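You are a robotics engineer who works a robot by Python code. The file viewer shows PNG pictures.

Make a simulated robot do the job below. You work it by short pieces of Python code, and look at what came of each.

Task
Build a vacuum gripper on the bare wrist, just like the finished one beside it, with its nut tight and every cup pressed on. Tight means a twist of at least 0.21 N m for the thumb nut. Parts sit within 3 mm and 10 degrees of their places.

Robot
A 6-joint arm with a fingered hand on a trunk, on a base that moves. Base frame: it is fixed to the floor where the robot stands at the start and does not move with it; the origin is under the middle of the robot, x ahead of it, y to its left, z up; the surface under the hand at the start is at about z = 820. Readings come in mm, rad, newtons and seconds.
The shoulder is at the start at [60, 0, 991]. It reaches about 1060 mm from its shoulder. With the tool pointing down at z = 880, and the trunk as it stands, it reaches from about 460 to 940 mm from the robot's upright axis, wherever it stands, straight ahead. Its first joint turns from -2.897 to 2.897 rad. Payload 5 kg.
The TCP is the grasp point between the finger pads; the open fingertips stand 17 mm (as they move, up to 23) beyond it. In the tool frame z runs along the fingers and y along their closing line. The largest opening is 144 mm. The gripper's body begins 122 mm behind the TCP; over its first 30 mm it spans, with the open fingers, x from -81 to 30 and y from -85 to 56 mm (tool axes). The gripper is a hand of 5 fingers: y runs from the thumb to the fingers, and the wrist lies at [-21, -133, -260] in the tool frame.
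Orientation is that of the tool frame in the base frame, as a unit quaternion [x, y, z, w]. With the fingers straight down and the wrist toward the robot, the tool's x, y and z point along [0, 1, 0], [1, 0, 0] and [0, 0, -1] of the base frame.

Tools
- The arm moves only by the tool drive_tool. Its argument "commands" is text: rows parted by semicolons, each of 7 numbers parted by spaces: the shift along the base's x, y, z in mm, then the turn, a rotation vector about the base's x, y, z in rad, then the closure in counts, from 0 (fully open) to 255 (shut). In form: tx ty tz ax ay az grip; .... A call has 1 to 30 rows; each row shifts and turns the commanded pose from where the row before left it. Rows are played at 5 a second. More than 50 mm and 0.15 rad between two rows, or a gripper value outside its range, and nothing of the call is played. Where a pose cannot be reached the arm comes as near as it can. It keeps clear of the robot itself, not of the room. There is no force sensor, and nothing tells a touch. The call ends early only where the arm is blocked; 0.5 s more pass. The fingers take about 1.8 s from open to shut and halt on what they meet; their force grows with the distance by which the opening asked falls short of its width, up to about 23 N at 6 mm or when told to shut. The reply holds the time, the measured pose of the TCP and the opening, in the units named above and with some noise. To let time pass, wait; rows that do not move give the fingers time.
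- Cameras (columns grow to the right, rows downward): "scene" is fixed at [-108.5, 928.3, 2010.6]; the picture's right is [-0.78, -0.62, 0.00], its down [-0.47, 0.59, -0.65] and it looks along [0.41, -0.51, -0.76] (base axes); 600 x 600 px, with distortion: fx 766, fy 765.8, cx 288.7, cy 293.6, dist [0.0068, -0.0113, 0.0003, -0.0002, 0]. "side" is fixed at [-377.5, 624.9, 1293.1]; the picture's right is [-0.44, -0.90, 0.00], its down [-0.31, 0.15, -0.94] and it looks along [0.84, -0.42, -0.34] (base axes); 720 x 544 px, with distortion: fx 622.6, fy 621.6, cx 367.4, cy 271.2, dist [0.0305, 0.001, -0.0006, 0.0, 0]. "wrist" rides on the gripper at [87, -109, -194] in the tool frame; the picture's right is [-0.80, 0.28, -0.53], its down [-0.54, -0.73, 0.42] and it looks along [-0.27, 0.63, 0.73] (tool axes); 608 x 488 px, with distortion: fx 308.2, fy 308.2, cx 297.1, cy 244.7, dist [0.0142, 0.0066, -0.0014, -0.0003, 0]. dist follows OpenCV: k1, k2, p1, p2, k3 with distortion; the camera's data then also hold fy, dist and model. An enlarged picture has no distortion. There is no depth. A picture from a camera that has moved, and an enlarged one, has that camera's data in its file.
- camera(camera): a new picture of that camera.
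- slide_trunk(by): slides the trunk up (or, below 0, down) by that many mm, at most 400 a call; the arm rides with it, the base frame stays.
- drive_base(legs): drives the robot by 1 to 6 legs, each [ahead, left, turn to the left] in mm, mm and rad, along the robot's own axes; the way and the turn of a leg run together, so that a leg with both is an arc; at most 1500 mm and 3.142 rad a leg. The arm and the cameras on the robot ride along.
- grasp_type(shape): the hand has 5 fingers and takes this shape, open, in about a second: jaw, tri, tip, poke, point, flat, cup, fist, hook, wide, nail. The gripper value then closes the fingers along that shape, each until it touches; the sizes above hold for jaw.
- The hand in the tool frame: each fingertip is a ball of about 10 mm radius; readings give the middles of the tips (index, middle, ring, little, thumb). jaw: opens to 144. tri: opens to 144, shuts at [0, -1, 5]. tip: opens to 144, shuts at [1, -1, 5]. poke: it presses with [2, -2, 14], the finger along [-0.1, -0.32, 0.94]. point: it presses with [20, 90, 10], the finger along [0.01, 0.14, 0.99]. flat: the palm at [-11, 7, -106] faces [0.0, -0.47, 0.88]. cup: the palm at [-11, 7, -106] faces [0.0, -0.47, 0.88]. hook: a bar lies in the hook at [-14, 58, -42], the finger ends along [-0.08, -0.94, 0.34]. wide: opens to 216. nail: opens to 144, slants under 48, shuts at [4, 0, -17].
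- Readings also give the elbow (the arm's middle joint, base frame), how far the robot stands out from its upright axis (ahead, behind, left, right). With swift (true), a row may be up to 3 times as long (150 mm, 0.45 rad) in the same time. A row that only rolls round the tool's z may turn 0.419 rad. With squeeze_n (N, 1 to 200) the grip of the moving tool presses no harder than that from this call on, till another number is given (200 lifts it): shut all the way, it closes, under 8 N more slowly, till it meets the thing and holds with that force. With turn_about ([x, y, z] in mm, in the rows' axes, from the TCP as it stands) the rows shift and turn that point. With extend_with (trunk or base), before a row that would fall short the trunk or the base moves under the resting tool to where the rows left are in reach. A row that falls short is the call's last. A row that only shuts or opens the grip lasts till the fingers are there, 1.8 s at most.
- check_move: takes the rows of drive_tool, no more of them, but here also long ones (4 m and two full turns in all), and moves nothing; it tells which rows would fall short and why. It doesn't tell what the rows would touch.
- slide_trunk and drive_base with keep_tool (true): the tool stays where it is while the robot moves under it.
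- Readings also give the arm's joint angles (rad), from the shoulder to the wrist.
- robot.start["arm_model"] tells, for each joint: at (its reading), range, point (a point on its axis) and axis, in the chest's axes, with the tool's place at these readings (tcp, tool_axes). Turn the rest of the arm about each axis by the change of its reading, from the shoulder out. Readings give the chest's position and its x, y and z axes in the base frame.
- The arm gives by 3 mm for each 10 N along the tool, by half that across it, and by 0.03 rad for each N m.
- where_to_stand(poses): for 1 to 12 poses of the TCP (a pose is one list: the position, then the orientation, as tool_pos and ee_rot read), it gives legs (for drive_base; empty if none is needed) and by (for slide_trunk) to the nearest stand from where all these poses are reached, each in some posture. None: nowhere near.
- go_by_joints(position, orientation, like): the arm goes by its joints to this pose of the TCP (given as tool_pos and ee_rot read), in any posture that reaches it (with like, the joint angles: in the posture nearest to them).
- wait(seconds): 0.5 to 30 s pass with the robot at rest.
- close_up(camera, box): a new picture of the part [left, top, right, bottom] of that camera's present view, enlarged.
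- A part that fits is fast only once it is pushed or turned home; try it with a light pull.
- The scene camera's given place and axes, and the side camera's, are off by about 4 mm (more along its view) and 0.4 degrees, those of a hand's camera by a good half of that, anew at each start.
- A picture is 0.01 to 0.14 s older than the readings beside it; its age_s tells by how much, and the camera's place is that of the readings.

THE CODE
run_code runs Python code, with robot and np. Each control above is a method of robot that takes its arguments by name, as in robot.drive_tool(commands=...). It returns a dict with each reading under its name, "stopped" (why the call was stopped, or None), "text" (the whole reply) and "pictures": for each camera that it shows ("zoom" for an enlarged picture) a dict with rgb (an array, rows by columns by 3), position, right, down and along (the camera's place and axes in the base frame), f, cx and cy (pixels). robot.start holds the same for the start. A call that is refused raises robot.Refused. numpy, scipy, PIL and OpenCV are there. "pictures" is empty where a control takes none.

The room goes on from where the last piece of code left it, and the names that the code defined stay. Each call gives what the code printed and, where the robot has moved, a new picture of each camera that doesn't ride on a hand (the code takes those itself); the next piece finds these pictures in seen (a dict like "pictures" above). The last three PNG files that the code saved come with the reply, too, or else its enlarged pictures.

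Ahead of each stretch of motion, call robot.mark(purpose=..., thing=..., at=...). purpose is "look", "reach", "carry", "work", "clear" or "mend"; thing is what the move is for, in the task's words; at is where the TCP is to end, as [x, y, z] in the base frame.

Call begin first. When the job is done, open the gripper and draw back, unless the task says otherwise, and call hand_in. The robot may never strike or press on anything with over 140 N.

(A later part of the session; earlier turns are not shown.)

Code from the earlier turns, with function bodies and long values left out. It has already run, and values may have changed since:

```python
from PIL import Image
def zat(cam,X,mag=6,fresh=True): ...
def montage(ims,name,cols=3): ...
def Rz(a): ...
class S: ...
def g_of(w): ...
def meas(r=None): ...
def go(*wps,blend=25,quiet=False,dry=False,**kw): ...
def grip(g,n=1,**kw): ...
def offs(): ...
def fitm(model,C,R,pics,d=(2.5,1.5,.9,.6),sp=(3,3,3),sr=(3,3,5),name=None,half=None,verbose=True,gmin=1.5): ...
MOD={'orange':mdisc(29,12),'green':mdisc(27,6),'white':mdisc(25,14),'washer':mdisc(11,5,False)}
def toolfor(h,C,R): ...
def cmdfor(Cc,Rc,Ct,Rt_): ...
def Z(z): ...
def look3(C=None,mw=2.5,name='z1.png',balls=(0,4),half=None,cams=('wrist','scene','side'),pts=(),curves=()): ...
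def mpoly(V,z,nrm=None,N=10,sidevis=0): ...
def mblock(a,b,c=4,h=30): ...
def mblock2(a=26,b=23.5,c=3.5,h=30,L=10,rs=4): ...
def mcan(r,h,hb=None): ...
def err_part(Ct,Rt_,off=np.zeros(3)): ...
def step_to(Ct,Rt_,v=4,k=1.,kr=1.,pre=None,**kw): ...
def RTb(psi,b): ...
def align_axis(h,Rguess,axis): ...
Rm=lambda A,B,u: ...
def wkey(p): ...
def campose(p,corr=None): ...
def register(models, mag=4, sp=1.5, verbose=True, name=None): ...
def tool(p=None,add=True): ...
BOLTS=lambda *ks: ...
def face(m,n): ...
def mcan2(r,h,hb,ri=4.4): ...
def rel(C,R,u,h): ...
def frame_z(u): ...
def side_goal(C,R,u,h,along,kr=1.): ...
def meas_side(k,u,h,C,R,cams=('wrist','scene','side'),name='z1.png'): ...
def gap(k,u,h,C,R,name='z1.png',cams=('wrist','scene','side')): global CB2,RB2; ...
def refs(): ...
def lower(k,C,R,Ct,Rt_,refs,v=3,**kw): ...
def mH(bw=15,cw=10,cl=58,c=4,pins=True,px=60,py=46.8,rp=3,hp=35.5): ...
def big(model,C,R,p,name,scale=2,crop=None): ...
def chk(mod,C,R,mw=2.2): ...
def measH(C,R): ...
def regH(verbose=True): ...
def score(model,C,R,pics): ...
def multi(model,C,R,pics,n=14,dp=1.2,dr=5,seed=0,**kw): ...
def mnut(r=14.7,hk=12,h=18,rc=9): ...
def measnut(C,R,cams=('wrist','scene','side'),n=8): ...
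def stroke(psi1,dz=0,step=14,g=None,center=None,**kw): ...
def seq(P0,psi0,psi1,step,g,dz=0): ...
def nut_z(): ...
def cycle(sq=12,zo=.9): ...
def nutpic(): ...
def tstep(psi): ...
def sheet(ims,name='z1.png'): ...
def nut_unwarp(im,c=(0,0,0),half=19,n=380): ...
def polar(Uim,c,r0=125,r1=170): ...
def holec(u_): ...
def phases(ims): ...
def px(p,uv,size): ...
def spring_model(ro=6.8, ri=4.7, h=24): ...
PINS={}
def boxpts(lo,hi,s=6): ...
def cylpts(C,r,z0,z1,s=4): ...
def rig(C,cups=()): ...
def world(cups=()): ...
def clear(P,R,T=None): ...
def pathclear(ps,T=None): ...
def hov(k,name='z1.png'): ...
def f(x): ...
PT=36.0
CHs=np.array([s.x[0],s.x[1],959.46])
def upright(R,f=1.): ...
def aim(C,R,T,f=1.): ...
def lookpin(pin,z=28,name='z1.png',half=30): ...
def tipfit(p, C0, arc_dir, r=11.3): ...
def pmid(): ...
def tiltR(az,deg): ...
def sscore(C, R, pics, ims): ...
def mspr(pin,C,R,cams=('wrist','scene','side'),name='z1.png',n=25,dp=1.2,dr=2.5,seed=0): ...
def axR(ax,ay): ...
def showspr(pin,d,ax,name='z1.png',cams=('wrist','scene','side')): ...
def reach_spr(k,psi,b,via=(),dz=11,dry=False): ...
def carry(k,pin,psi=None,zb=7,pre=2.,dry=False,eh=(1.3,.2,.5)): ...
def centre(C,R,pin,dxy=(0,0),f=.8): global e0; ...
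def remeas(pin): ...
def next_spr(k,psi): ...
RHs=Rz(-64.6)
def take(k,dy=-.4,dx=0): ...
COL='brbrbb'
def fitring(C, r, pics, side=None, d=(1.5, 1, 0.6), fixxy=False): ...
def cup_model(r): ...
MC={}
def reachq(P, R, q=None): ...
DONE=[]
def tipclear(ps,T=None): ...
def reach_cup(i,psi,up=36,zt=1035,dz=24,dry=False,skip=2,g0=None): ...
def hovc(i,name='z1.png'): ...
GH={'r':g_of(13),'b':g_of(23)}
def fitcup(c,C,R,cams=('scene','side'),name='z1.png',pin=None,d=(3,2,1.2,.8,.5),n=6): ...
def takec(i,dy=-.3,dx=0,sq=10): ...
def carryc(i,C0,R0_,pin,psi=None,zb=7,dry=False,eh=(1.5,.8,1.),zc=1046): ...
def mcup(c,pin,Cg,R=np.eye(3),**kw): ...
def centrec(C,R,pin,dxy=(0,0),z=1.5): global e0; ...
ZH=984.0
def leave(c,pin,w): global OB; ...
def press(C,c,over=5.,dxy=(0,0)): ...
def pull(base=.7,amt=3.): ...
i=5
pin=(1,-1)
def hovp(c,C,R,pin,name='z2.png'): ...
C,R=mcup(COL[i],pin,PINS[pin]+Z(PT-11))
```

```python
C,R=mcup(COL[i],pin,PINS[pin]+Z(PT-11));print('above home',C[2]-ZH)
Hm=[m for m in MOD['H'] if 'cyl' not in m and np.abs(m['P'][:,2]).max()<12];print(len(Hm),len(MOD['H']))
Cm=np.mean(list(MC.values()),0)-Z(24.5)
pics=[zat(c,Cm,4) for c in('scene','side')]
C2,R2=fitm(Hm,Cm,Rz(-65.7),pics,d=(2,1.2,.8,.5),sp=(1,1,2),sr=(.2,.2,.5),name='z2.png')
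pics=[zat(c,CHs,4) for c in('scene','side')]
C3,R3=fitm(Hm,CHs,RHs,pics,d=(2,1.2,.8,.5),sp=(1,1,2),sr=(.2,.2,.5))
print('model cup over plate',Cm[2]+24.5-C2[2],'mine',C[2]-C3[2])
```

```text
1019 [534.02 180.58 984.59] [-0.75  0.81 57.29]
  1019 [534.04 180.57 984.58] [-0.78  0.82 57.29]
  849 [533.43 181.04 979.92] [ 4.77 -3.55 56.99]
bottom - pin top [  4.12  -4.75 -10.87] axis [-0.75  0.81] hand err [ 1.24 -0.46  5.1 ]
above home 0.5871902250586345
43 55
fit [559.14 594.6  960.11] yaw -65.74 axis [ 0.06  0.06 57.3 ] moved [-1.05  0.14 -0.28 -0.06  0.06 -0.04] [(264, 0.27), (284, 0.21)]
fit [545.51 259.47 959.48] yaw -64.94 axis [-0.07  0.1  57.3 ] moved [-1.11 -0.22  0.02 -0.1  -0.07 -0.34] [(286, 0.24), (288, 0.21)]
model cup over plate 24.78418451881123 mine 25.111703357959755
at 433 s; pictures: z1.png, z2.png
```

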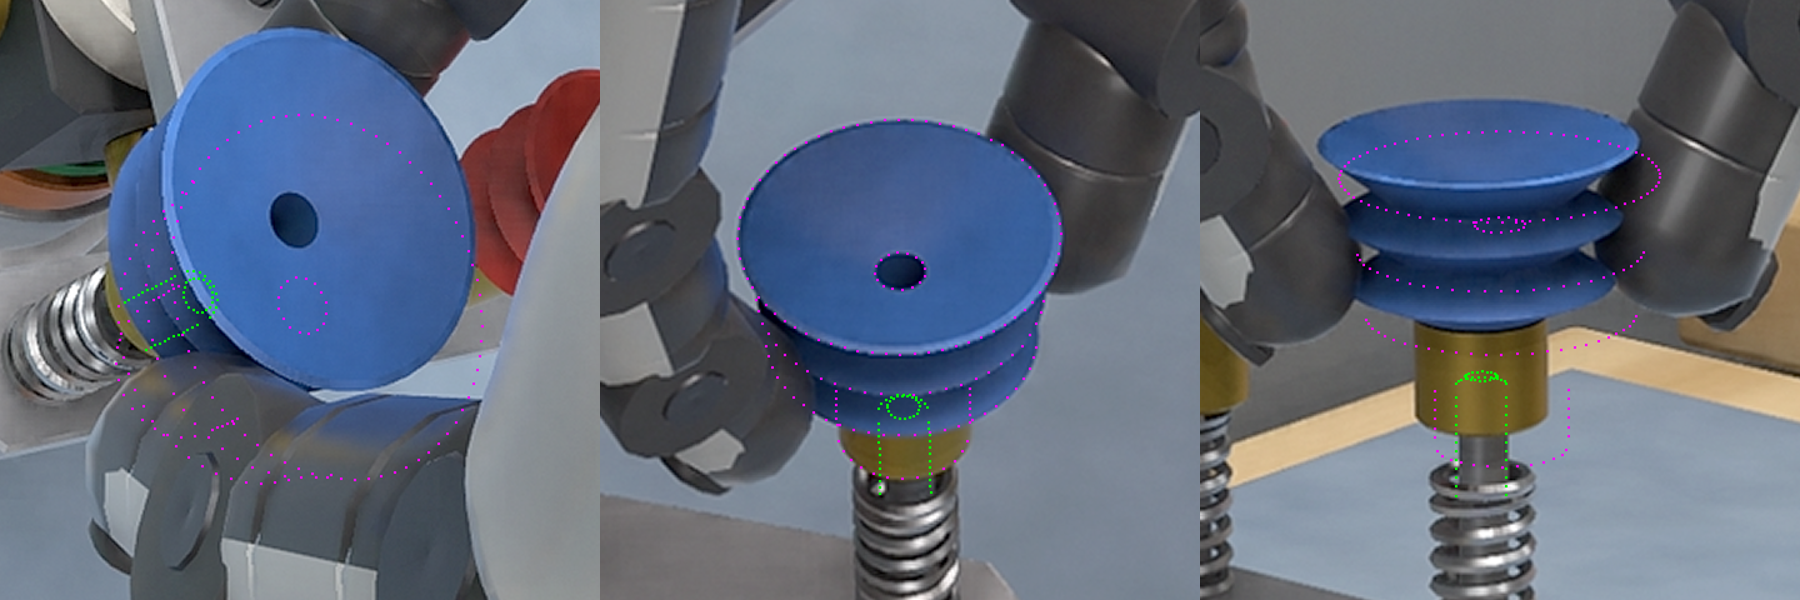

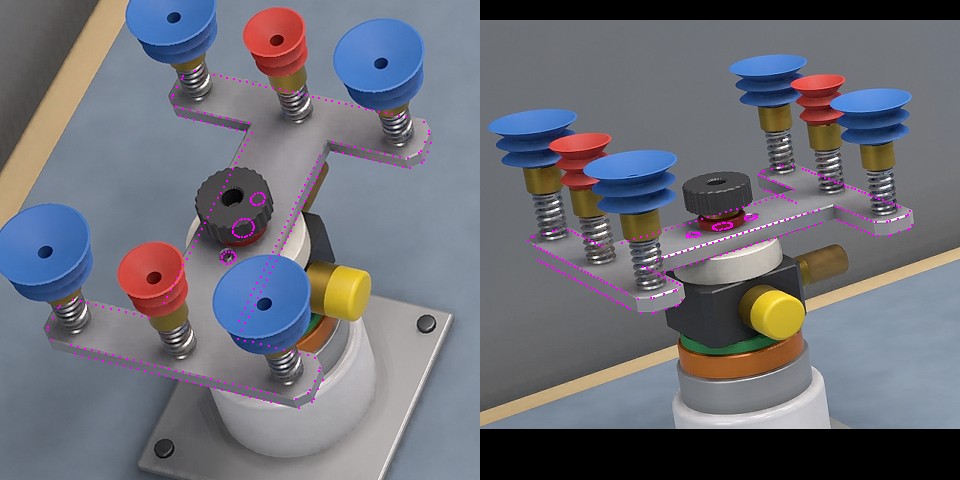

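```python
C,R=mcup(COL[i],pin,PINS[pin]+Z(PT-4));print('above home',C[2]-ZH);print(S.last['text']);print(offs())
for P_,R_,g_,r in S.log[-16:]: print(r['t'],P_,np.array(r['tool_pos'])-P_,r['chest position'])
```

```text
1424 [530.53 184.72 990.03] [-0.58  0.86 57.29]
  1424 [530.52 184.71 990.04] [-0.57  0.88 57.29]
  1424 [530.52 184.71 990.04] [-0.57  0.88 57.29]
bottom - pin top [ 0.63 -0.6  -5.43] axis [-0.58  0.86] hand err [ 1.24 -0.46  5.1 ]
above home 6.03438895231875
t: 432.5
tool_pos: [530.5, 185.5, 1017.1]
ee_rot: [0.105, 0.995, 0.0, 0.001]
grip_width: 31.1
shape: tip
fingertips: [[0.5, 24.2, 4.6], [-11.8, -3.2, -83.7], [-35.5, -6.5, -93.1], [-51.8, -7.7, -100.3], [1.3, -25.1, 3.5]]
joint angles: [-0.108, 0.054, 0.0, 1.77, 0.271, 1.391, -1.869]
elbow: [117.7, 2.6, 1341.7]
joints allow a turn about the tool's z of: [3.491, -0.873]
trunk travel left (down, up): [-400.0, 190.0]
robot x, y, heading: [2.2, -0.1, 0.002]
stands out: [624.0, 319.0, 319.0, 319.0]
chest position: [0.9, 0.5, 989.6]
chest axes: [[1.0, 0.0, -0.0006], [0.0, 1.0, -0.0007], [0.0006, 0.0007, 1.0]]
(array([-0.58, -1.33,  5.13]), array([-0., -0.,  0.]))
408.5 [ 615.65  224.97 1019.08] [1.45 2.23 0.02] [1.6, -0.6, 990.5]
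410.1 [ 615.65  224.97 1002.83] [1.45 0.43 3.97] [1.2, -0.7, 990.7]
410.7 [ 615.65  224.97 1009.5 ] [ 0.45 -0.27 -1.6 ] [1.7, -0.4, 990.4]
412.2 [ 615.65  224.97 1009.5 ] [-0.45  0.33  0.  ] [1.4, -0.6, 990.6]
415.4 [355.7  247.12 877.07] [-0.8   1.48  2.53] [0.5, 0.5, 990.5]
417.3 [355.35 246.95 852.13] [ 1.35  0.45 -1.13] [0.6, 0.5, 990.5]
419.0 [355.35 246.95 852.13] [ 1.35  0.65 -1.33] [0.6, 0.5, 990.5]
421.9 [ 530.63  184.34 1023.66] [ 1.37 -0.14  0.74] [1.1, 0.4, 989.5]
423.5 [ 532.36  185.86 1018.01] [0.64 0.94 1.39] [1.1, 0.5, 989.5]
425.4 [ 531.66  185.16 1000.53] [ 0.74 -2.56  0.57] [1.2, 0.5, 989.4]
427.1 [ 531.66  185.16 1000.53] [ 0.64 -2.26  0.17] [1.1, 0.5, 989.5]
428.0 [ 529.76  185.46 1014.03] [ 0.64 -0.16  1.07] [1.1, 0.5, 989.4]
428.7 [ 529.26  185.96 1011.83] [ 1.04 -0.86  0.47] [1.1, 0.5, 989.5]
430.4 [ 529.26  185.96 1011.83] [ 1.14 -0.86  0.67] [1.1, 0.5, 989.5]
431.3 [ 529.26  185.96 1005.33] [ 0.64 -0.16  3.87] [0.8, 0.4, 989.6]
432.5 [ 529.26  185.96 1012.  ] [ 1.24 -0.46  5.1 ] [0.9, 0.5, 989.6]
at 433 s; pictures: z1.png
```

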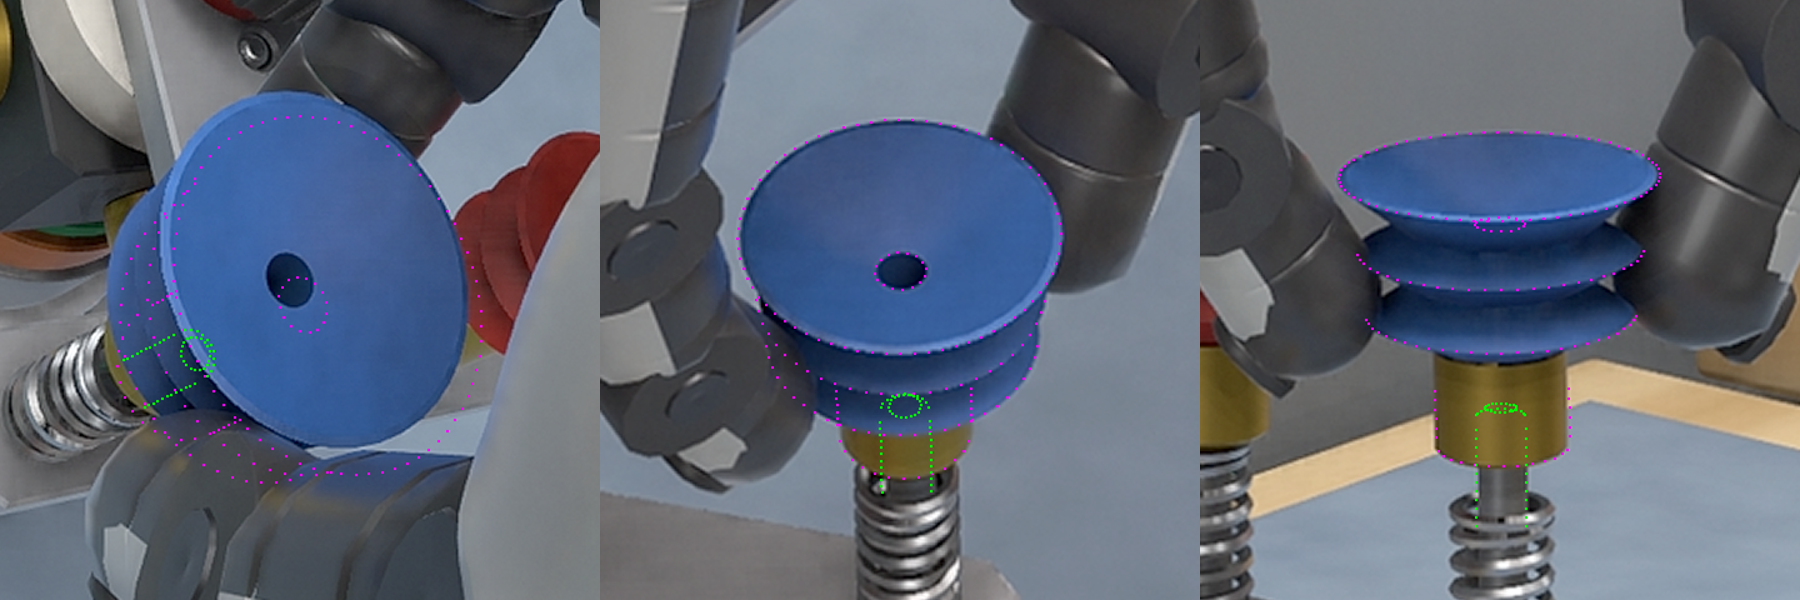

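```python
robot.mark(purpose='mend',thing='blue cup',at=[float(v) for v in S.P+Z(13)])
go((S.P+np.array([-.3,.3,13]),None,None,6))
```

```text
t 434.4 pos [ 530.3  184.8 1025.6] err [ 1.34 -1.46  0.6 ] roterr(deg) [-0.24 -0.09 -0.06] w 31.1 stopped None
at 434 s; pictures: scene, side
```

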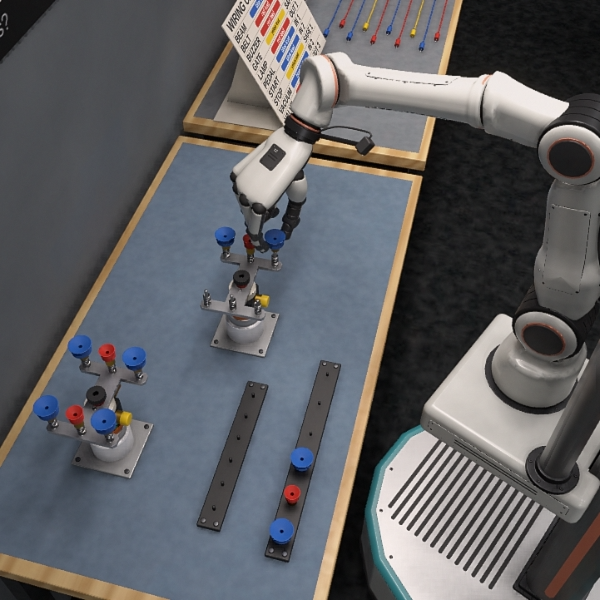

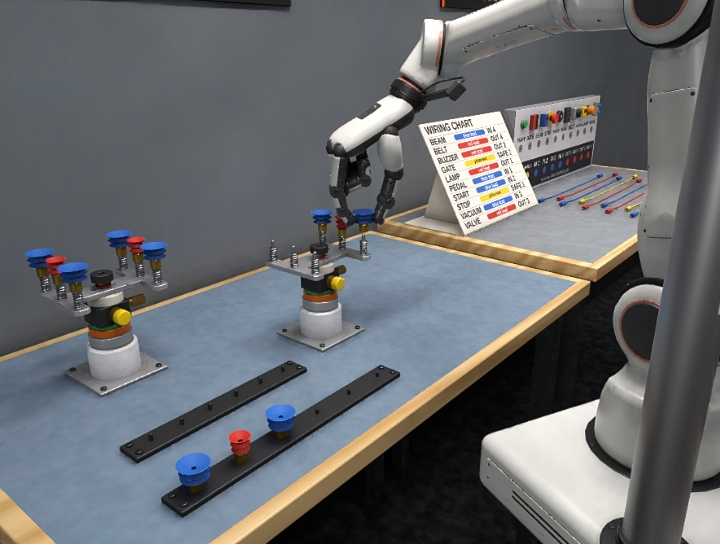

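```python
C,R=mcup(COL[i],pin,PINS[pin]+Z(PT+5));print(meas()[0]-C)
```

```text
1434 [ 529.66  184.47 1000.58] [-1.15  1.23 57.28]
  1434 [ 529.66  184.47 1000.58] [-1.14  1.23 57.28]
  1434 [ 529.65  184.47 1000.58] [-1.13  1.23 57.28]
bottom - pin top [-0.24 -0.86  5.12] axis [-1.15  1.23] hand err [ 1.34 -1.46  0.6 ]
[ 0.64  0.33 25.02]
at 434 s; pictures: z1.png
```

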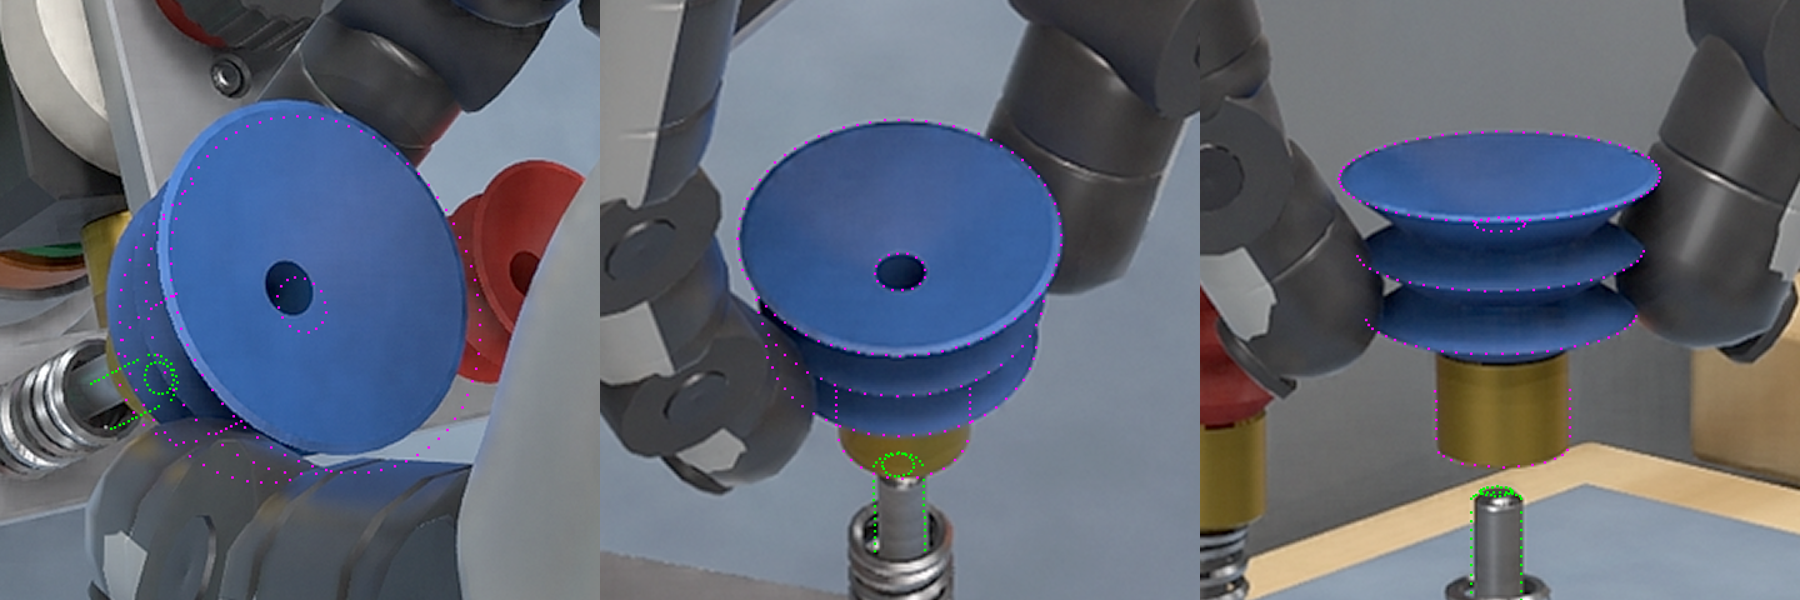

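```python
robot.mark(purpose='work',thing='blue cup',at=[float(v) for v in S.P-Z(16.6)])
centrec(C,R,pin,(-.2,-.3),z=.7)
```

```text
[ 0.52  0.03 -4.38]
t 435.0 pos [ 530.8  185.8 1021.2] err [ 1.31 -0.49  0.58] roterr(deg) [-0.06  0.11  0.06] w 31.1 stopped None
at 435 s; pictures: scene, side
```

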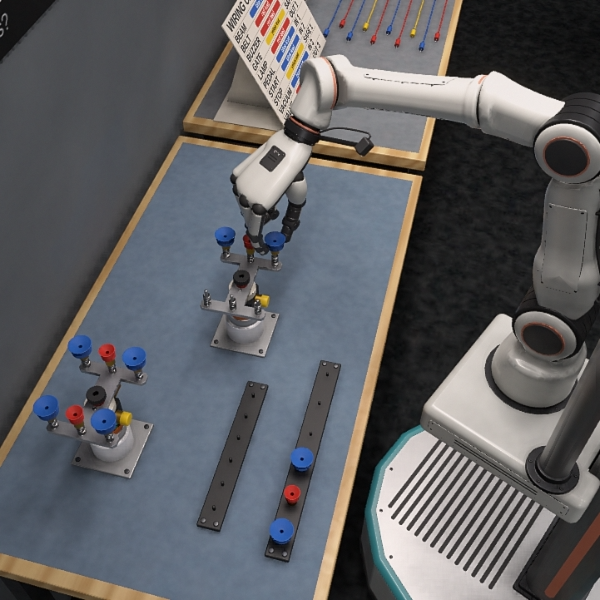

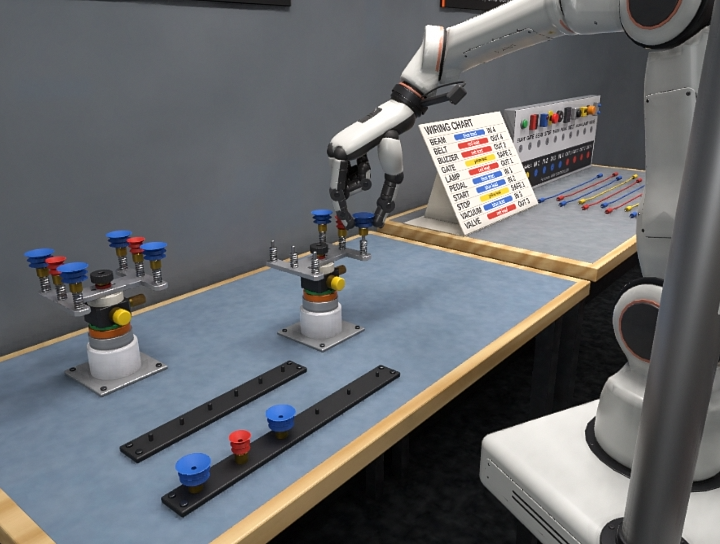

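```python
C,R=mcup(COL[i],pin,PINS[pin]+Z(PT+1))
```

```text
1439 [529.15 185.35 994.67] [-0.04 -0.01 57.3 ]
  1439 [529.15 185.36 994.67] [-0.04 -0.02 57.3 ]
  1439 [529.16 185.36 994.67] [-0.04 -0.03 57.3 ]
bottom - pin top [-0.74  0.03 -0.79] axis [-0.04 -0.01] hand err [ 1.31 -0.49  0.58]
at 435 s; pictures: z1.png
```

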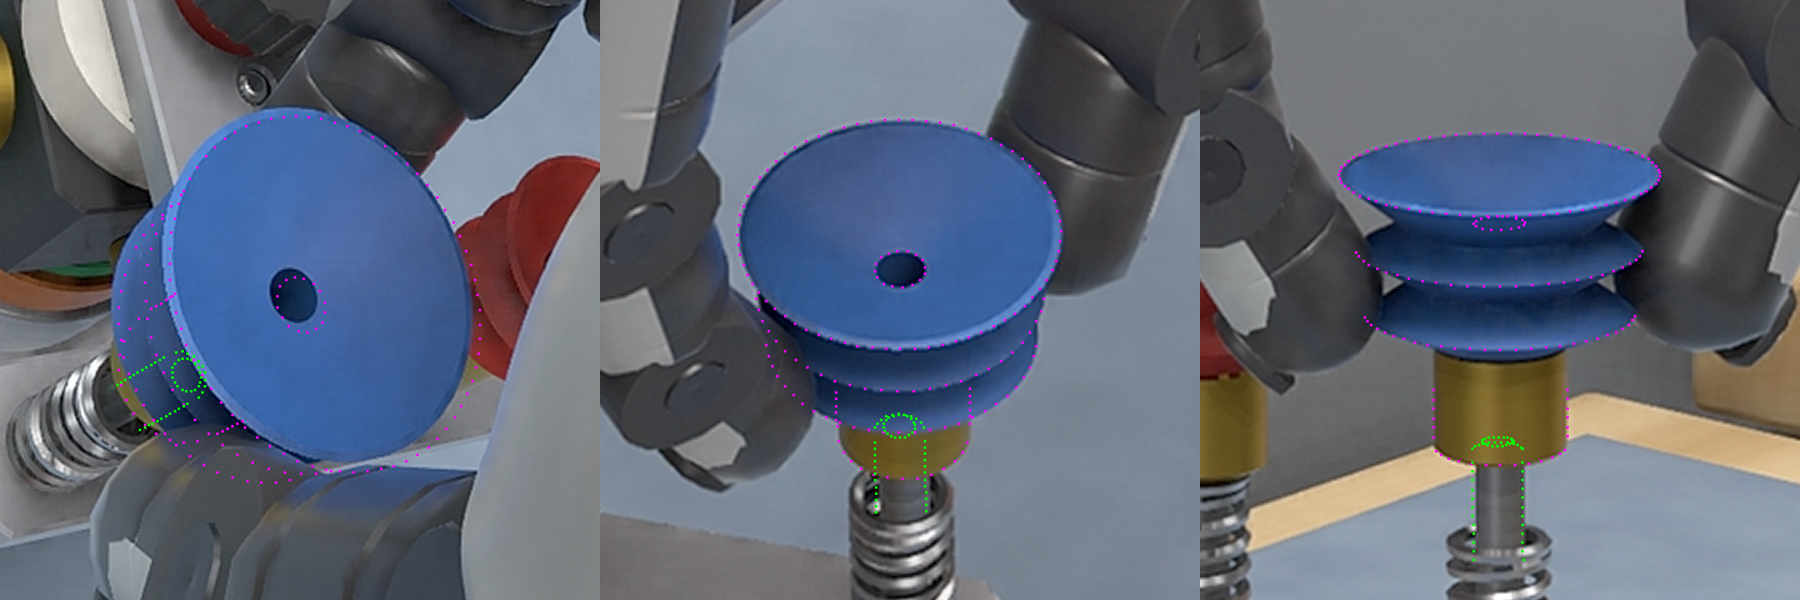

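```python
press(C,'b',5.5,(.4,-.1))
```

```text
t 436.9 pos [ 530.4  185.5 1004.8] err [ 0.51 -0.69  0.35] roterr(deg) [-0.06  0.11  0.06] w 25.7 stopped None
[0.8, 21.6, 5.3] [0.7, -23.7, 4.2]
at 437 s; pictures: scene, side
```

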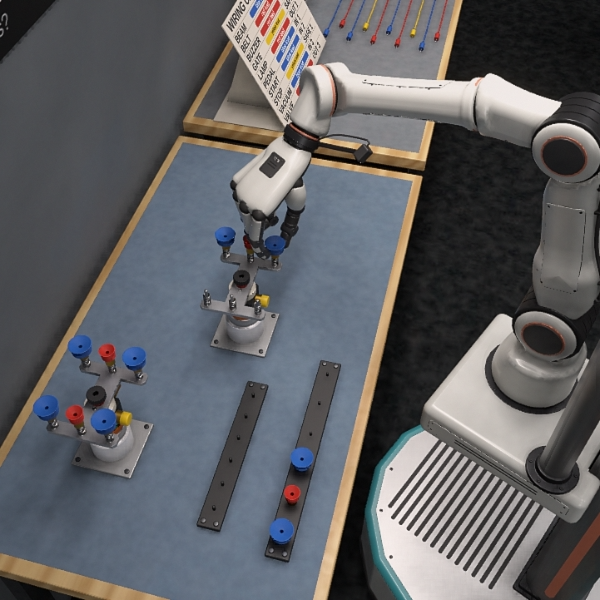

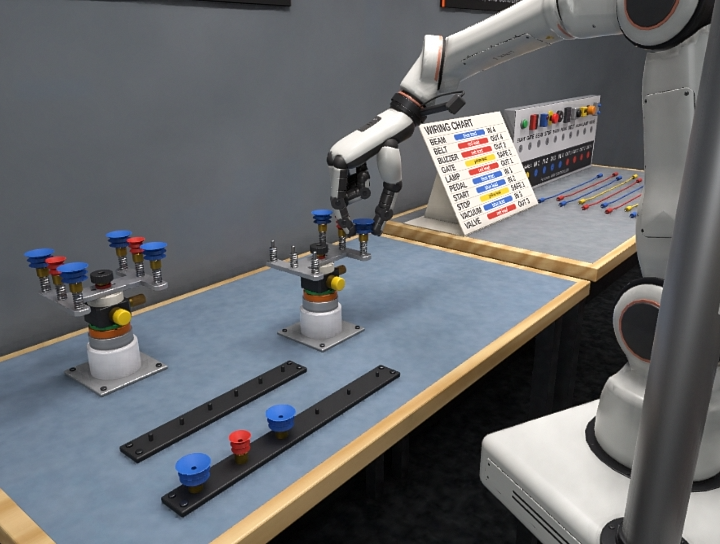

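```python
C,R=mcup(COL[i],pin,PINS[pin]+Z(PT-11));print('above home',C[2]-ZH)
```

```text
1427 [529.55 185.32 983.91] [-0.24 -0.25 57.3 ]
  1427 [529.56 185.31 983.91] [-0.25 -0.24 57.3 ]
  1427 [529.56 185.31 983.91] [-0.25 -0.24 57.3 ]
bottom - pin top [ -0.34  -0.01 -11.55] axis [-0.24 -0.25] hand err [ 0.51 -0.69  0.35]
above home -0.08925690477371973
at 437 s; pictures: z1.png
```

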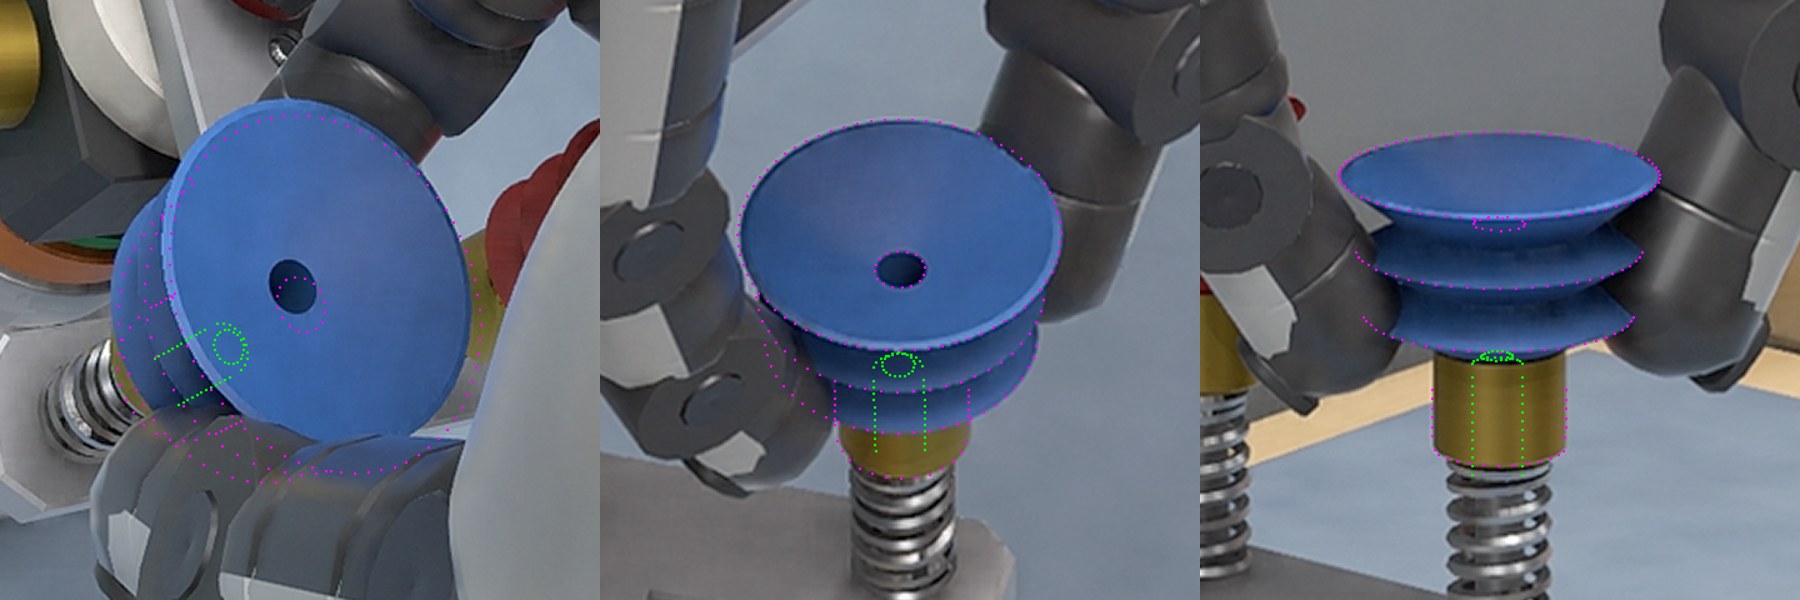

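```python
go((S.P+Z(2.2),None,None,2.5));print(S.last['fingertips'][0],S.last['fingertips'][4])
```

```text
t 437.6 pos [ 530.7  185.4 1005. ] err [ 0.81 -0.79 -1.65] roterr(deg) [-0.06  0.11  0.06] w 26.5 stopped None
[0.8, 21.6, 5.3] [0.7, -23.7, 4.2]
at 438 s; pictures: scene, side
```

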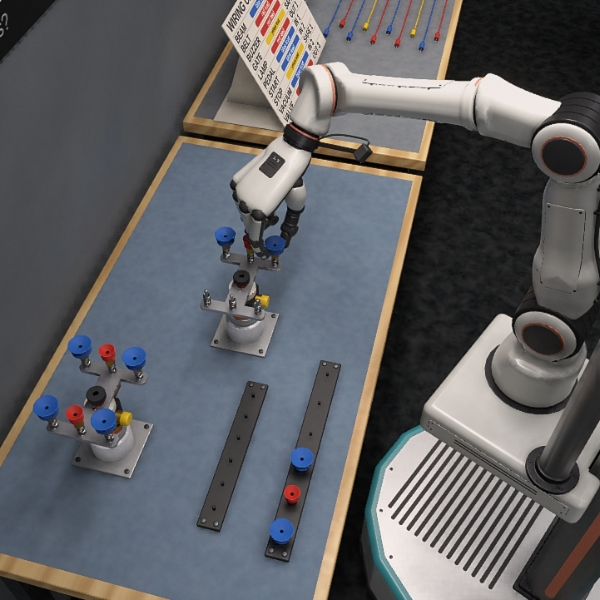

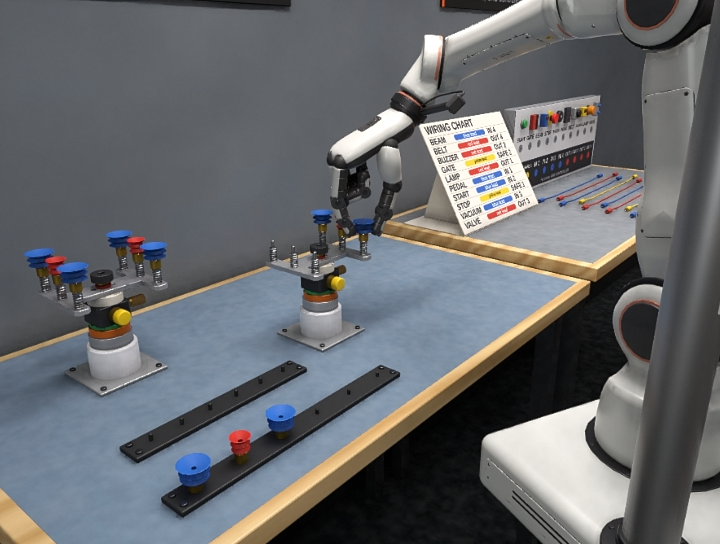

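```python
C,R=mcup(COL[i],pin,PINS[pin]+Z(PT-11));print('above home',C[2]-ZH)
```

```text
1416 [529.54 185.31 983.91] [-0.22 -0.27 57.3 ]
  1416 [529.56 185.31 983.91] [-0.24 -0.27 57.3 ]
  1416 [529.54 185.29 983.91] [-0.22 -0.24 57.3 ]
bottom - pin top [ -0.35  -0.02 -11.55] axis [-0.22 -0.27] hand err [ 0.81 -0.79 -1.65]
above home -0.08613430006721501
at 438 s; pictures: z1.png
```

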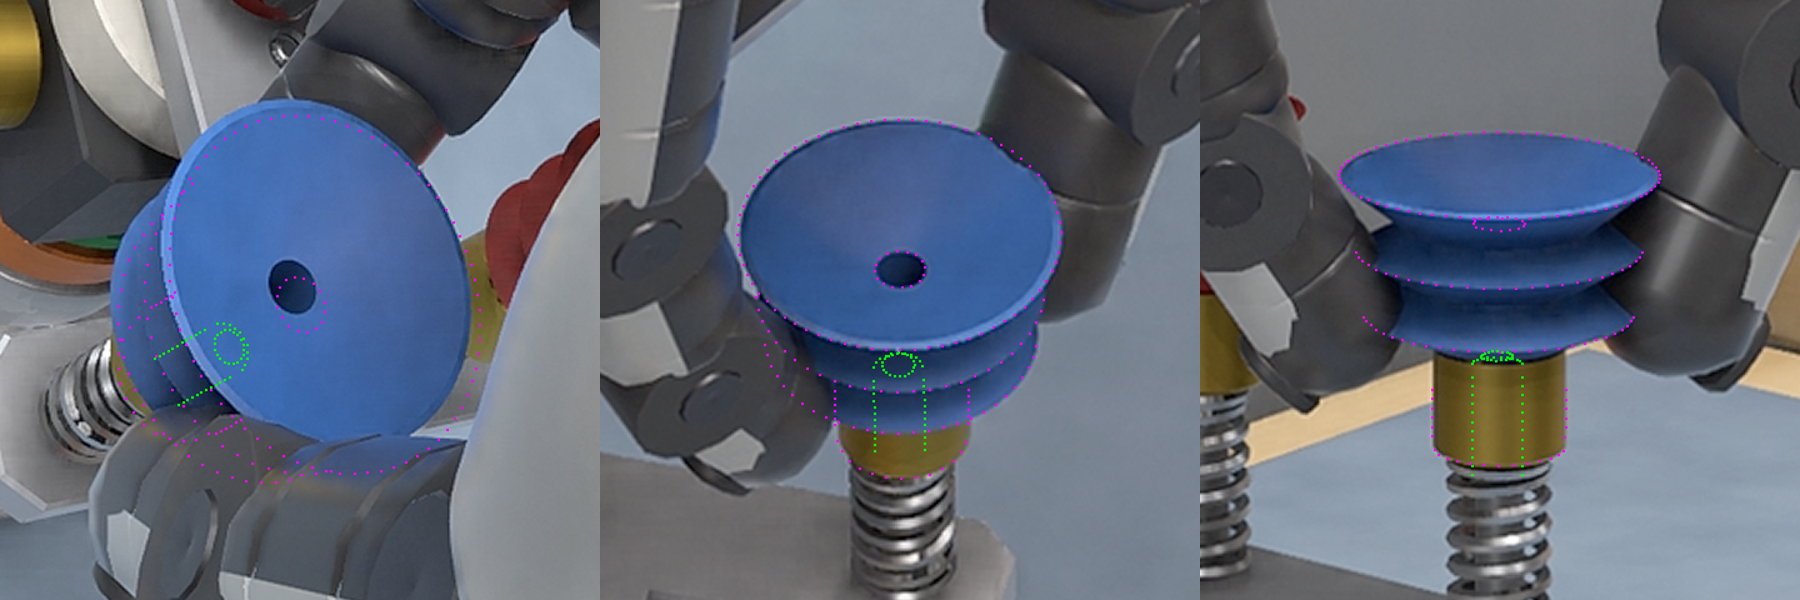

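```python
leave('b',pin,50)
```

```text
[0.1, 34.9, 4.2] [0.5, -35.8, 4.7]
at 439 s; pictures: scene, side
```

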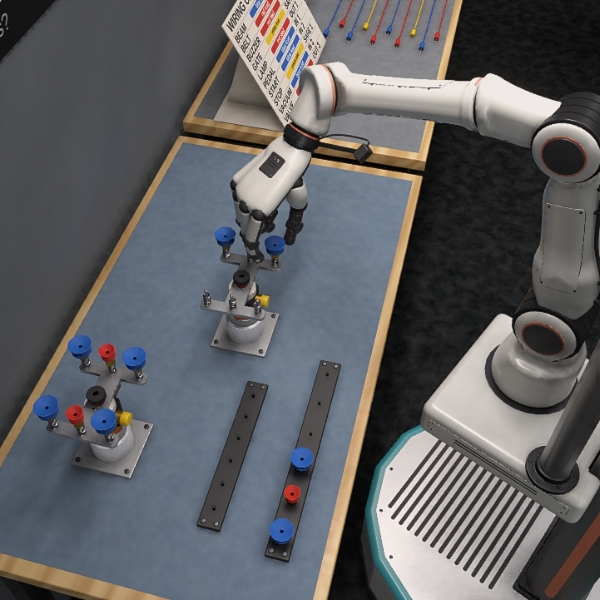

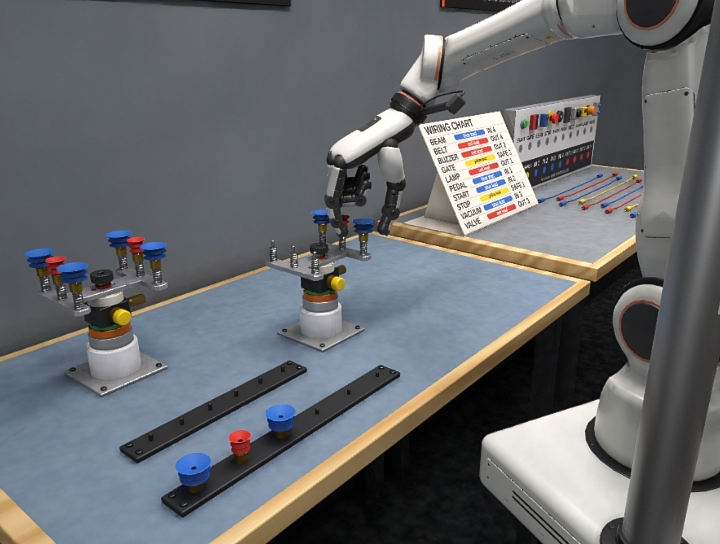

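```python
C,R=mcup('b',pin,PINS[pin]+Z(PT-11));print('above home',C[2]-ZH)
OFF=np.array([.8,-.5,1.]);HG=22.
i=1;ps=reach_cup(i,66,up=52,zt=1050,skip=3,dry=True)
for p,r,g in ps: print(p,round(g),round(clear(p,r)),tipclear([(p,r,g)]))
```

```text
1490 [529.52 185.19 983.93] [-0.14 -0.09 57.3 ]
  1490 [529.52 185.19 983.93] [-0.14 -0.1  57.3 ]
  1490 [529.52 185.19 983.93] [-0.15 -0.11 57.3 ]
bottom - pin top [ -0.38  -0.14 -11.53] axis [-0.14 -0.09] hand err [ 0.61 -0.79 -1.55]
above home -0.0721322435148295
{'n': 16, 'err': 0.0, 'jump': np.float64(0.24), 'margin': np.float64(0.35), 'q': array([-1.16, -0.03,  0.  ,  2.22, -0.11,  0.35, -0.06])}
clear 69.9 24.6
[ 529.89  186.19 1016.13] 166 32 3.3
[ 529.89  186.19 1035.1 ] 166 51 4.3
[ 525.83  190.49 1052.61] 166 68 14.6
[ 495.41  222.67 1056.56] 169 72 24.6
[ 464.18  255.72 1054.67] 171 70 42.1
[ 432.94  288.78 1052.78] 173 74 53.0
[ 401.7   321.83 1050.89] 175 94 83.7
[ 370.46  354.89 1049.  ] 176 98 114.8
[ 339.22  387.94 1047.11] 178 118 153.3
[ 308.97  419.95 1037.38] 181 138 192.3
[ 285.94  444.32 1007.3 ] 181 141 216.4
[267.86 463.45 970.15] 181 153 223.2
[251.09 481.2  931.89] 181 159 232.0
[247.93 484.54 909.38] 181 159 233.9
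[247.88 484.59 888.52] 181 159 235.3
[247.88 484.59 878.09] 181 159 236.7
at 439 s; pictures: z1.png
```

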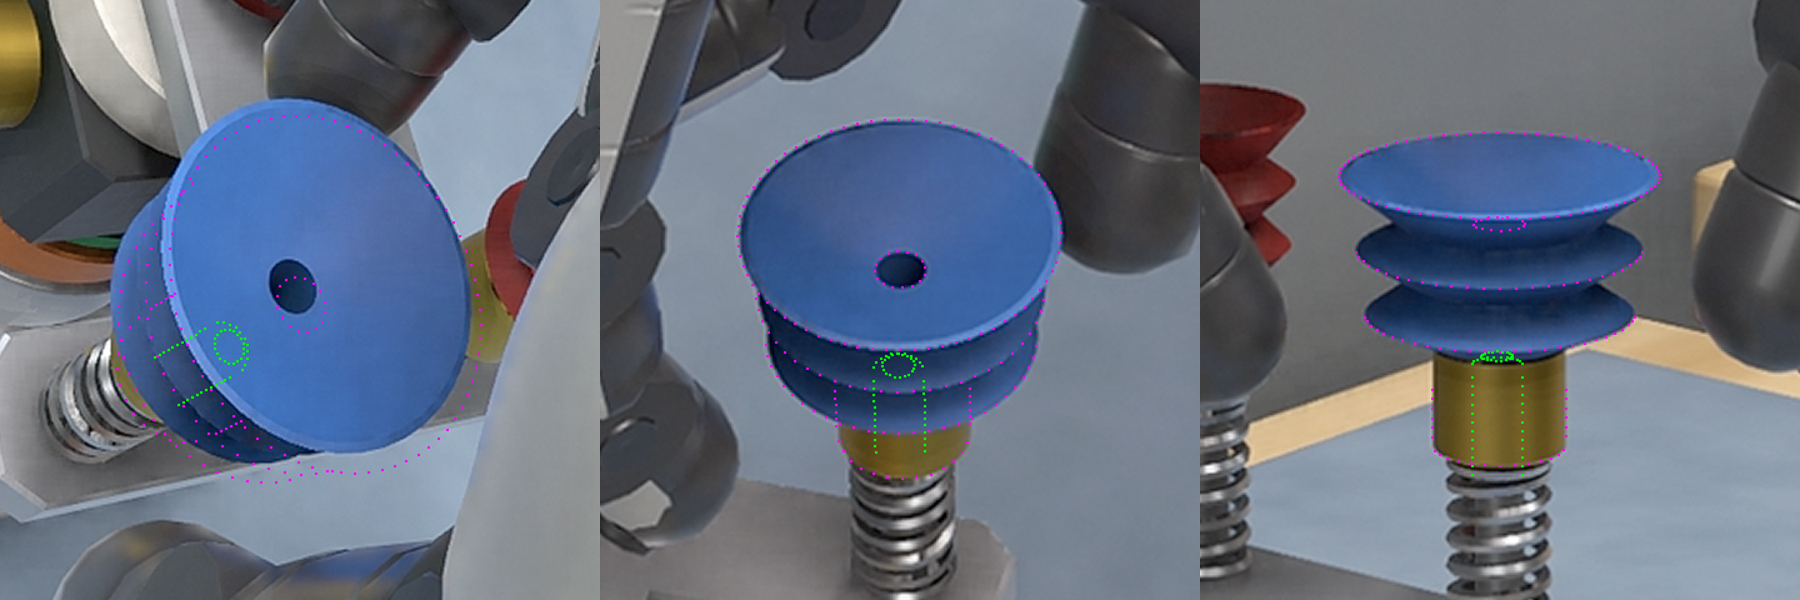

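```python
robot.mark(purpose='work',thing='blue cup',at=[float(v) for v in S.P+Z(4)])
grip(g_of(26),3,squeeze_n=1.5);print(S.last['fingertips'][0],S.last['fingertips'][4])
look3(C+Z(20),4,'z2.png',balls=(),half=36,cams=('side',))
go((S.P+Z(3.5),None,None,1.8));print(S.last['fingertips'][0],S.last['fingertips'][4])
```

```text
t 440.6 pos [ 530.6  185.1 1004.9] err [ 0.71 -1.09 -1.75] roterr(deg) [-0.06  0.11  0.06] w 32.4 stopped None
[0.5, 24.6, 4.8] [0.5, -26.7, 3.6]
t 441.4 pos [ 531.   185.8 1010.7] err [ 1.11 -0.39  0.55] roterr(deg) [-0.06  0.11  0.06] w 31.8 stopped None
[0.5, 24.6, 4.8] [-0.3, -26.7, 3.8]
at 441 s; pictures: scene, side, z2.png
```

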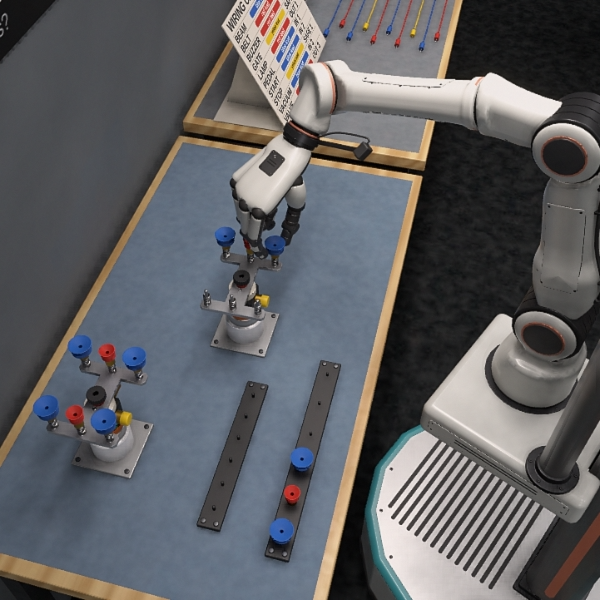

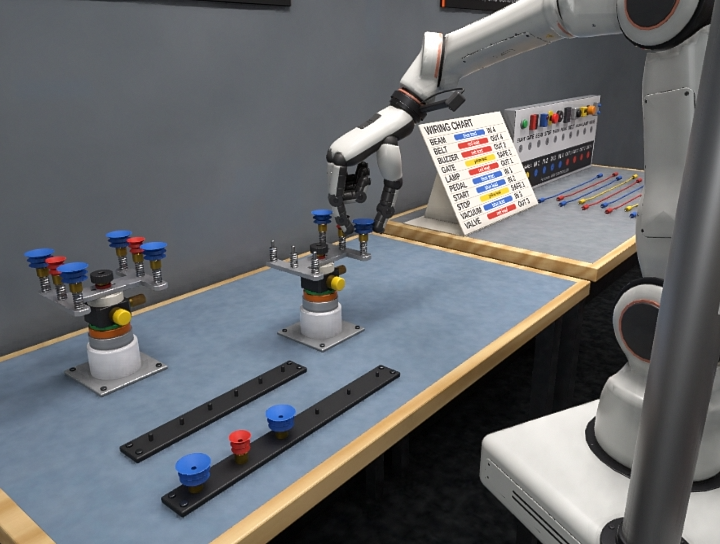

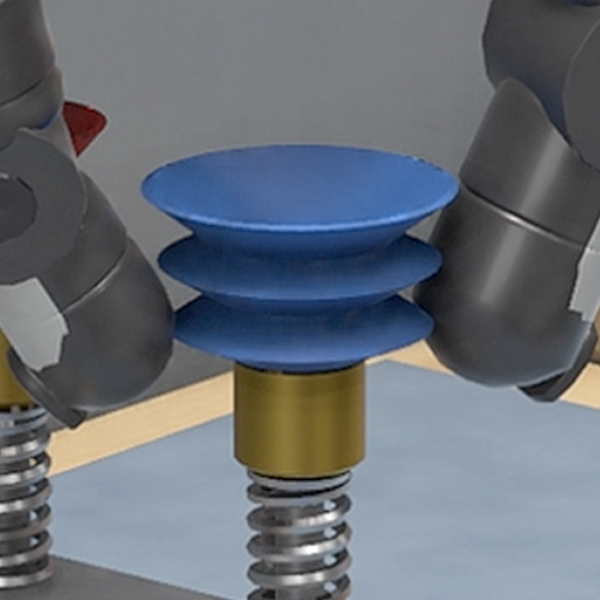

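```python
C,R=mcup('b',pin,PINS[pin]+Z(PT-10));print('above home',C[2]-ZH)
look3(np.array([*C[:2],ZH+20]),4,'z3.png',balls=(),half=36,cams=('side',))
montage([Image.open('z2.png'),Image.open('z3.png')],'z2.png')
```

```text
1472 [529.5  185.19 983.96] [-0.11 -0.08 57.3 ]
  1472 [529.5  185.2  983.96] [-0.11 -0.08 57.3 ]
  1472 [529.5  185.19 983.96] [-0.11 -0.07 57.3 ]
bottom - pin top [ -0.39  -0.13 -11.5 ] axis [-0.11 -0.08] hand err [ 1.11 -0.39  0.55]
above home -0.0448231240509358
at 441 s; pictures: z1.png, z3.png, z2.png
```

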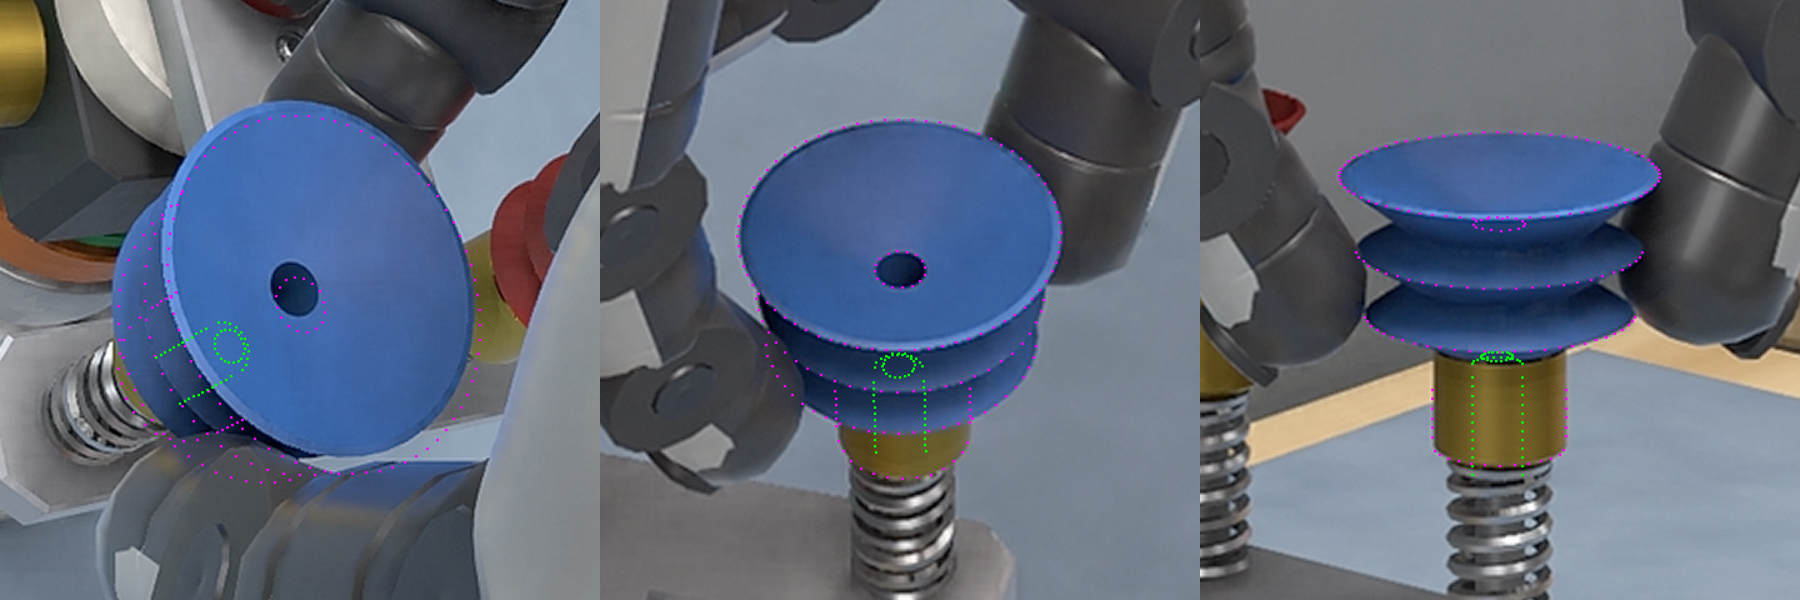

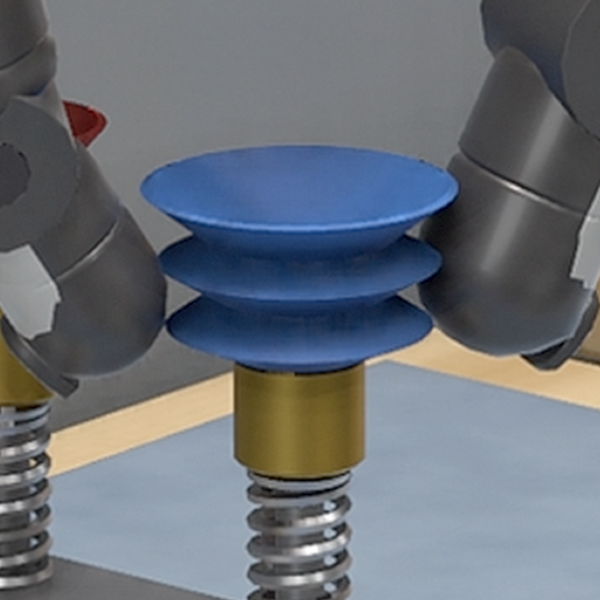

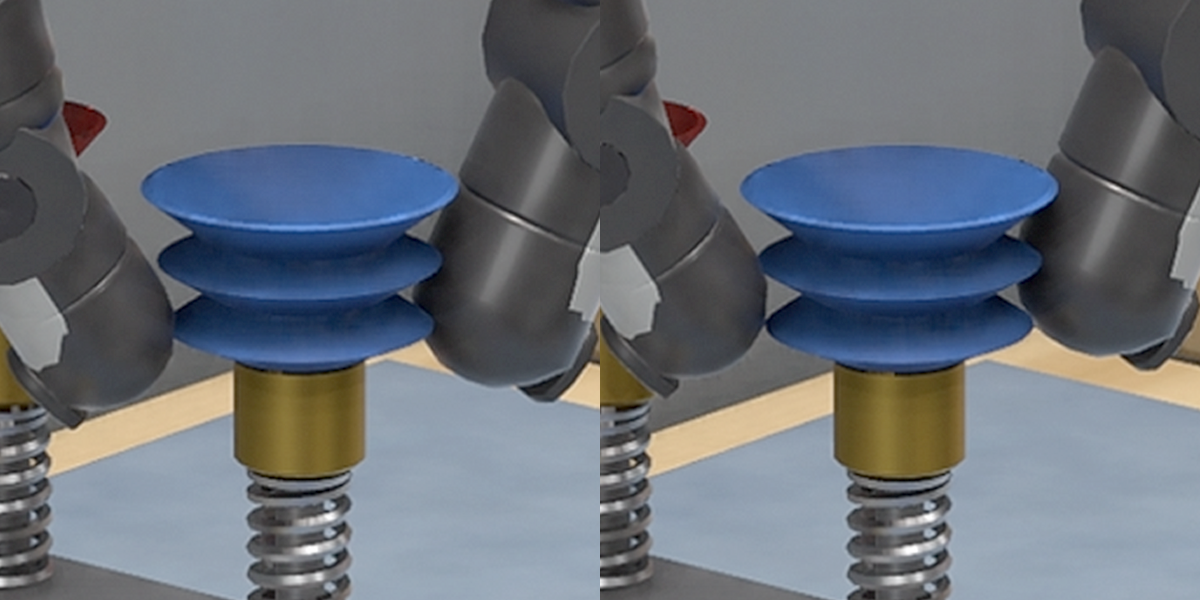

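```python
DONE.remove(pin);leave('b',pin,50)
i=1;ps=reach_cup(i,66,up=48,zt=1050,skip=3)
```

```text
[0.3, 34.6, 5.9] [-0.7, -36.6, 3.9]
{'n': 16, 'err': 0.0, 'jump': np.float64(0.24), 'margin': np.float64(0.35), 'q': array([-1.16, -0.03,  0.  ,  2.22, -0.11,  0.35, -0.06])}
clear 69.3 27.6
t 447.1 pos [248.6 484.9 877.9] err [ 0.72  0.31 -0.19] roterr(deg) [ 0.    0.   -0.01] w 41.8 stopped None
at 447 s; pictures: scene, side
```

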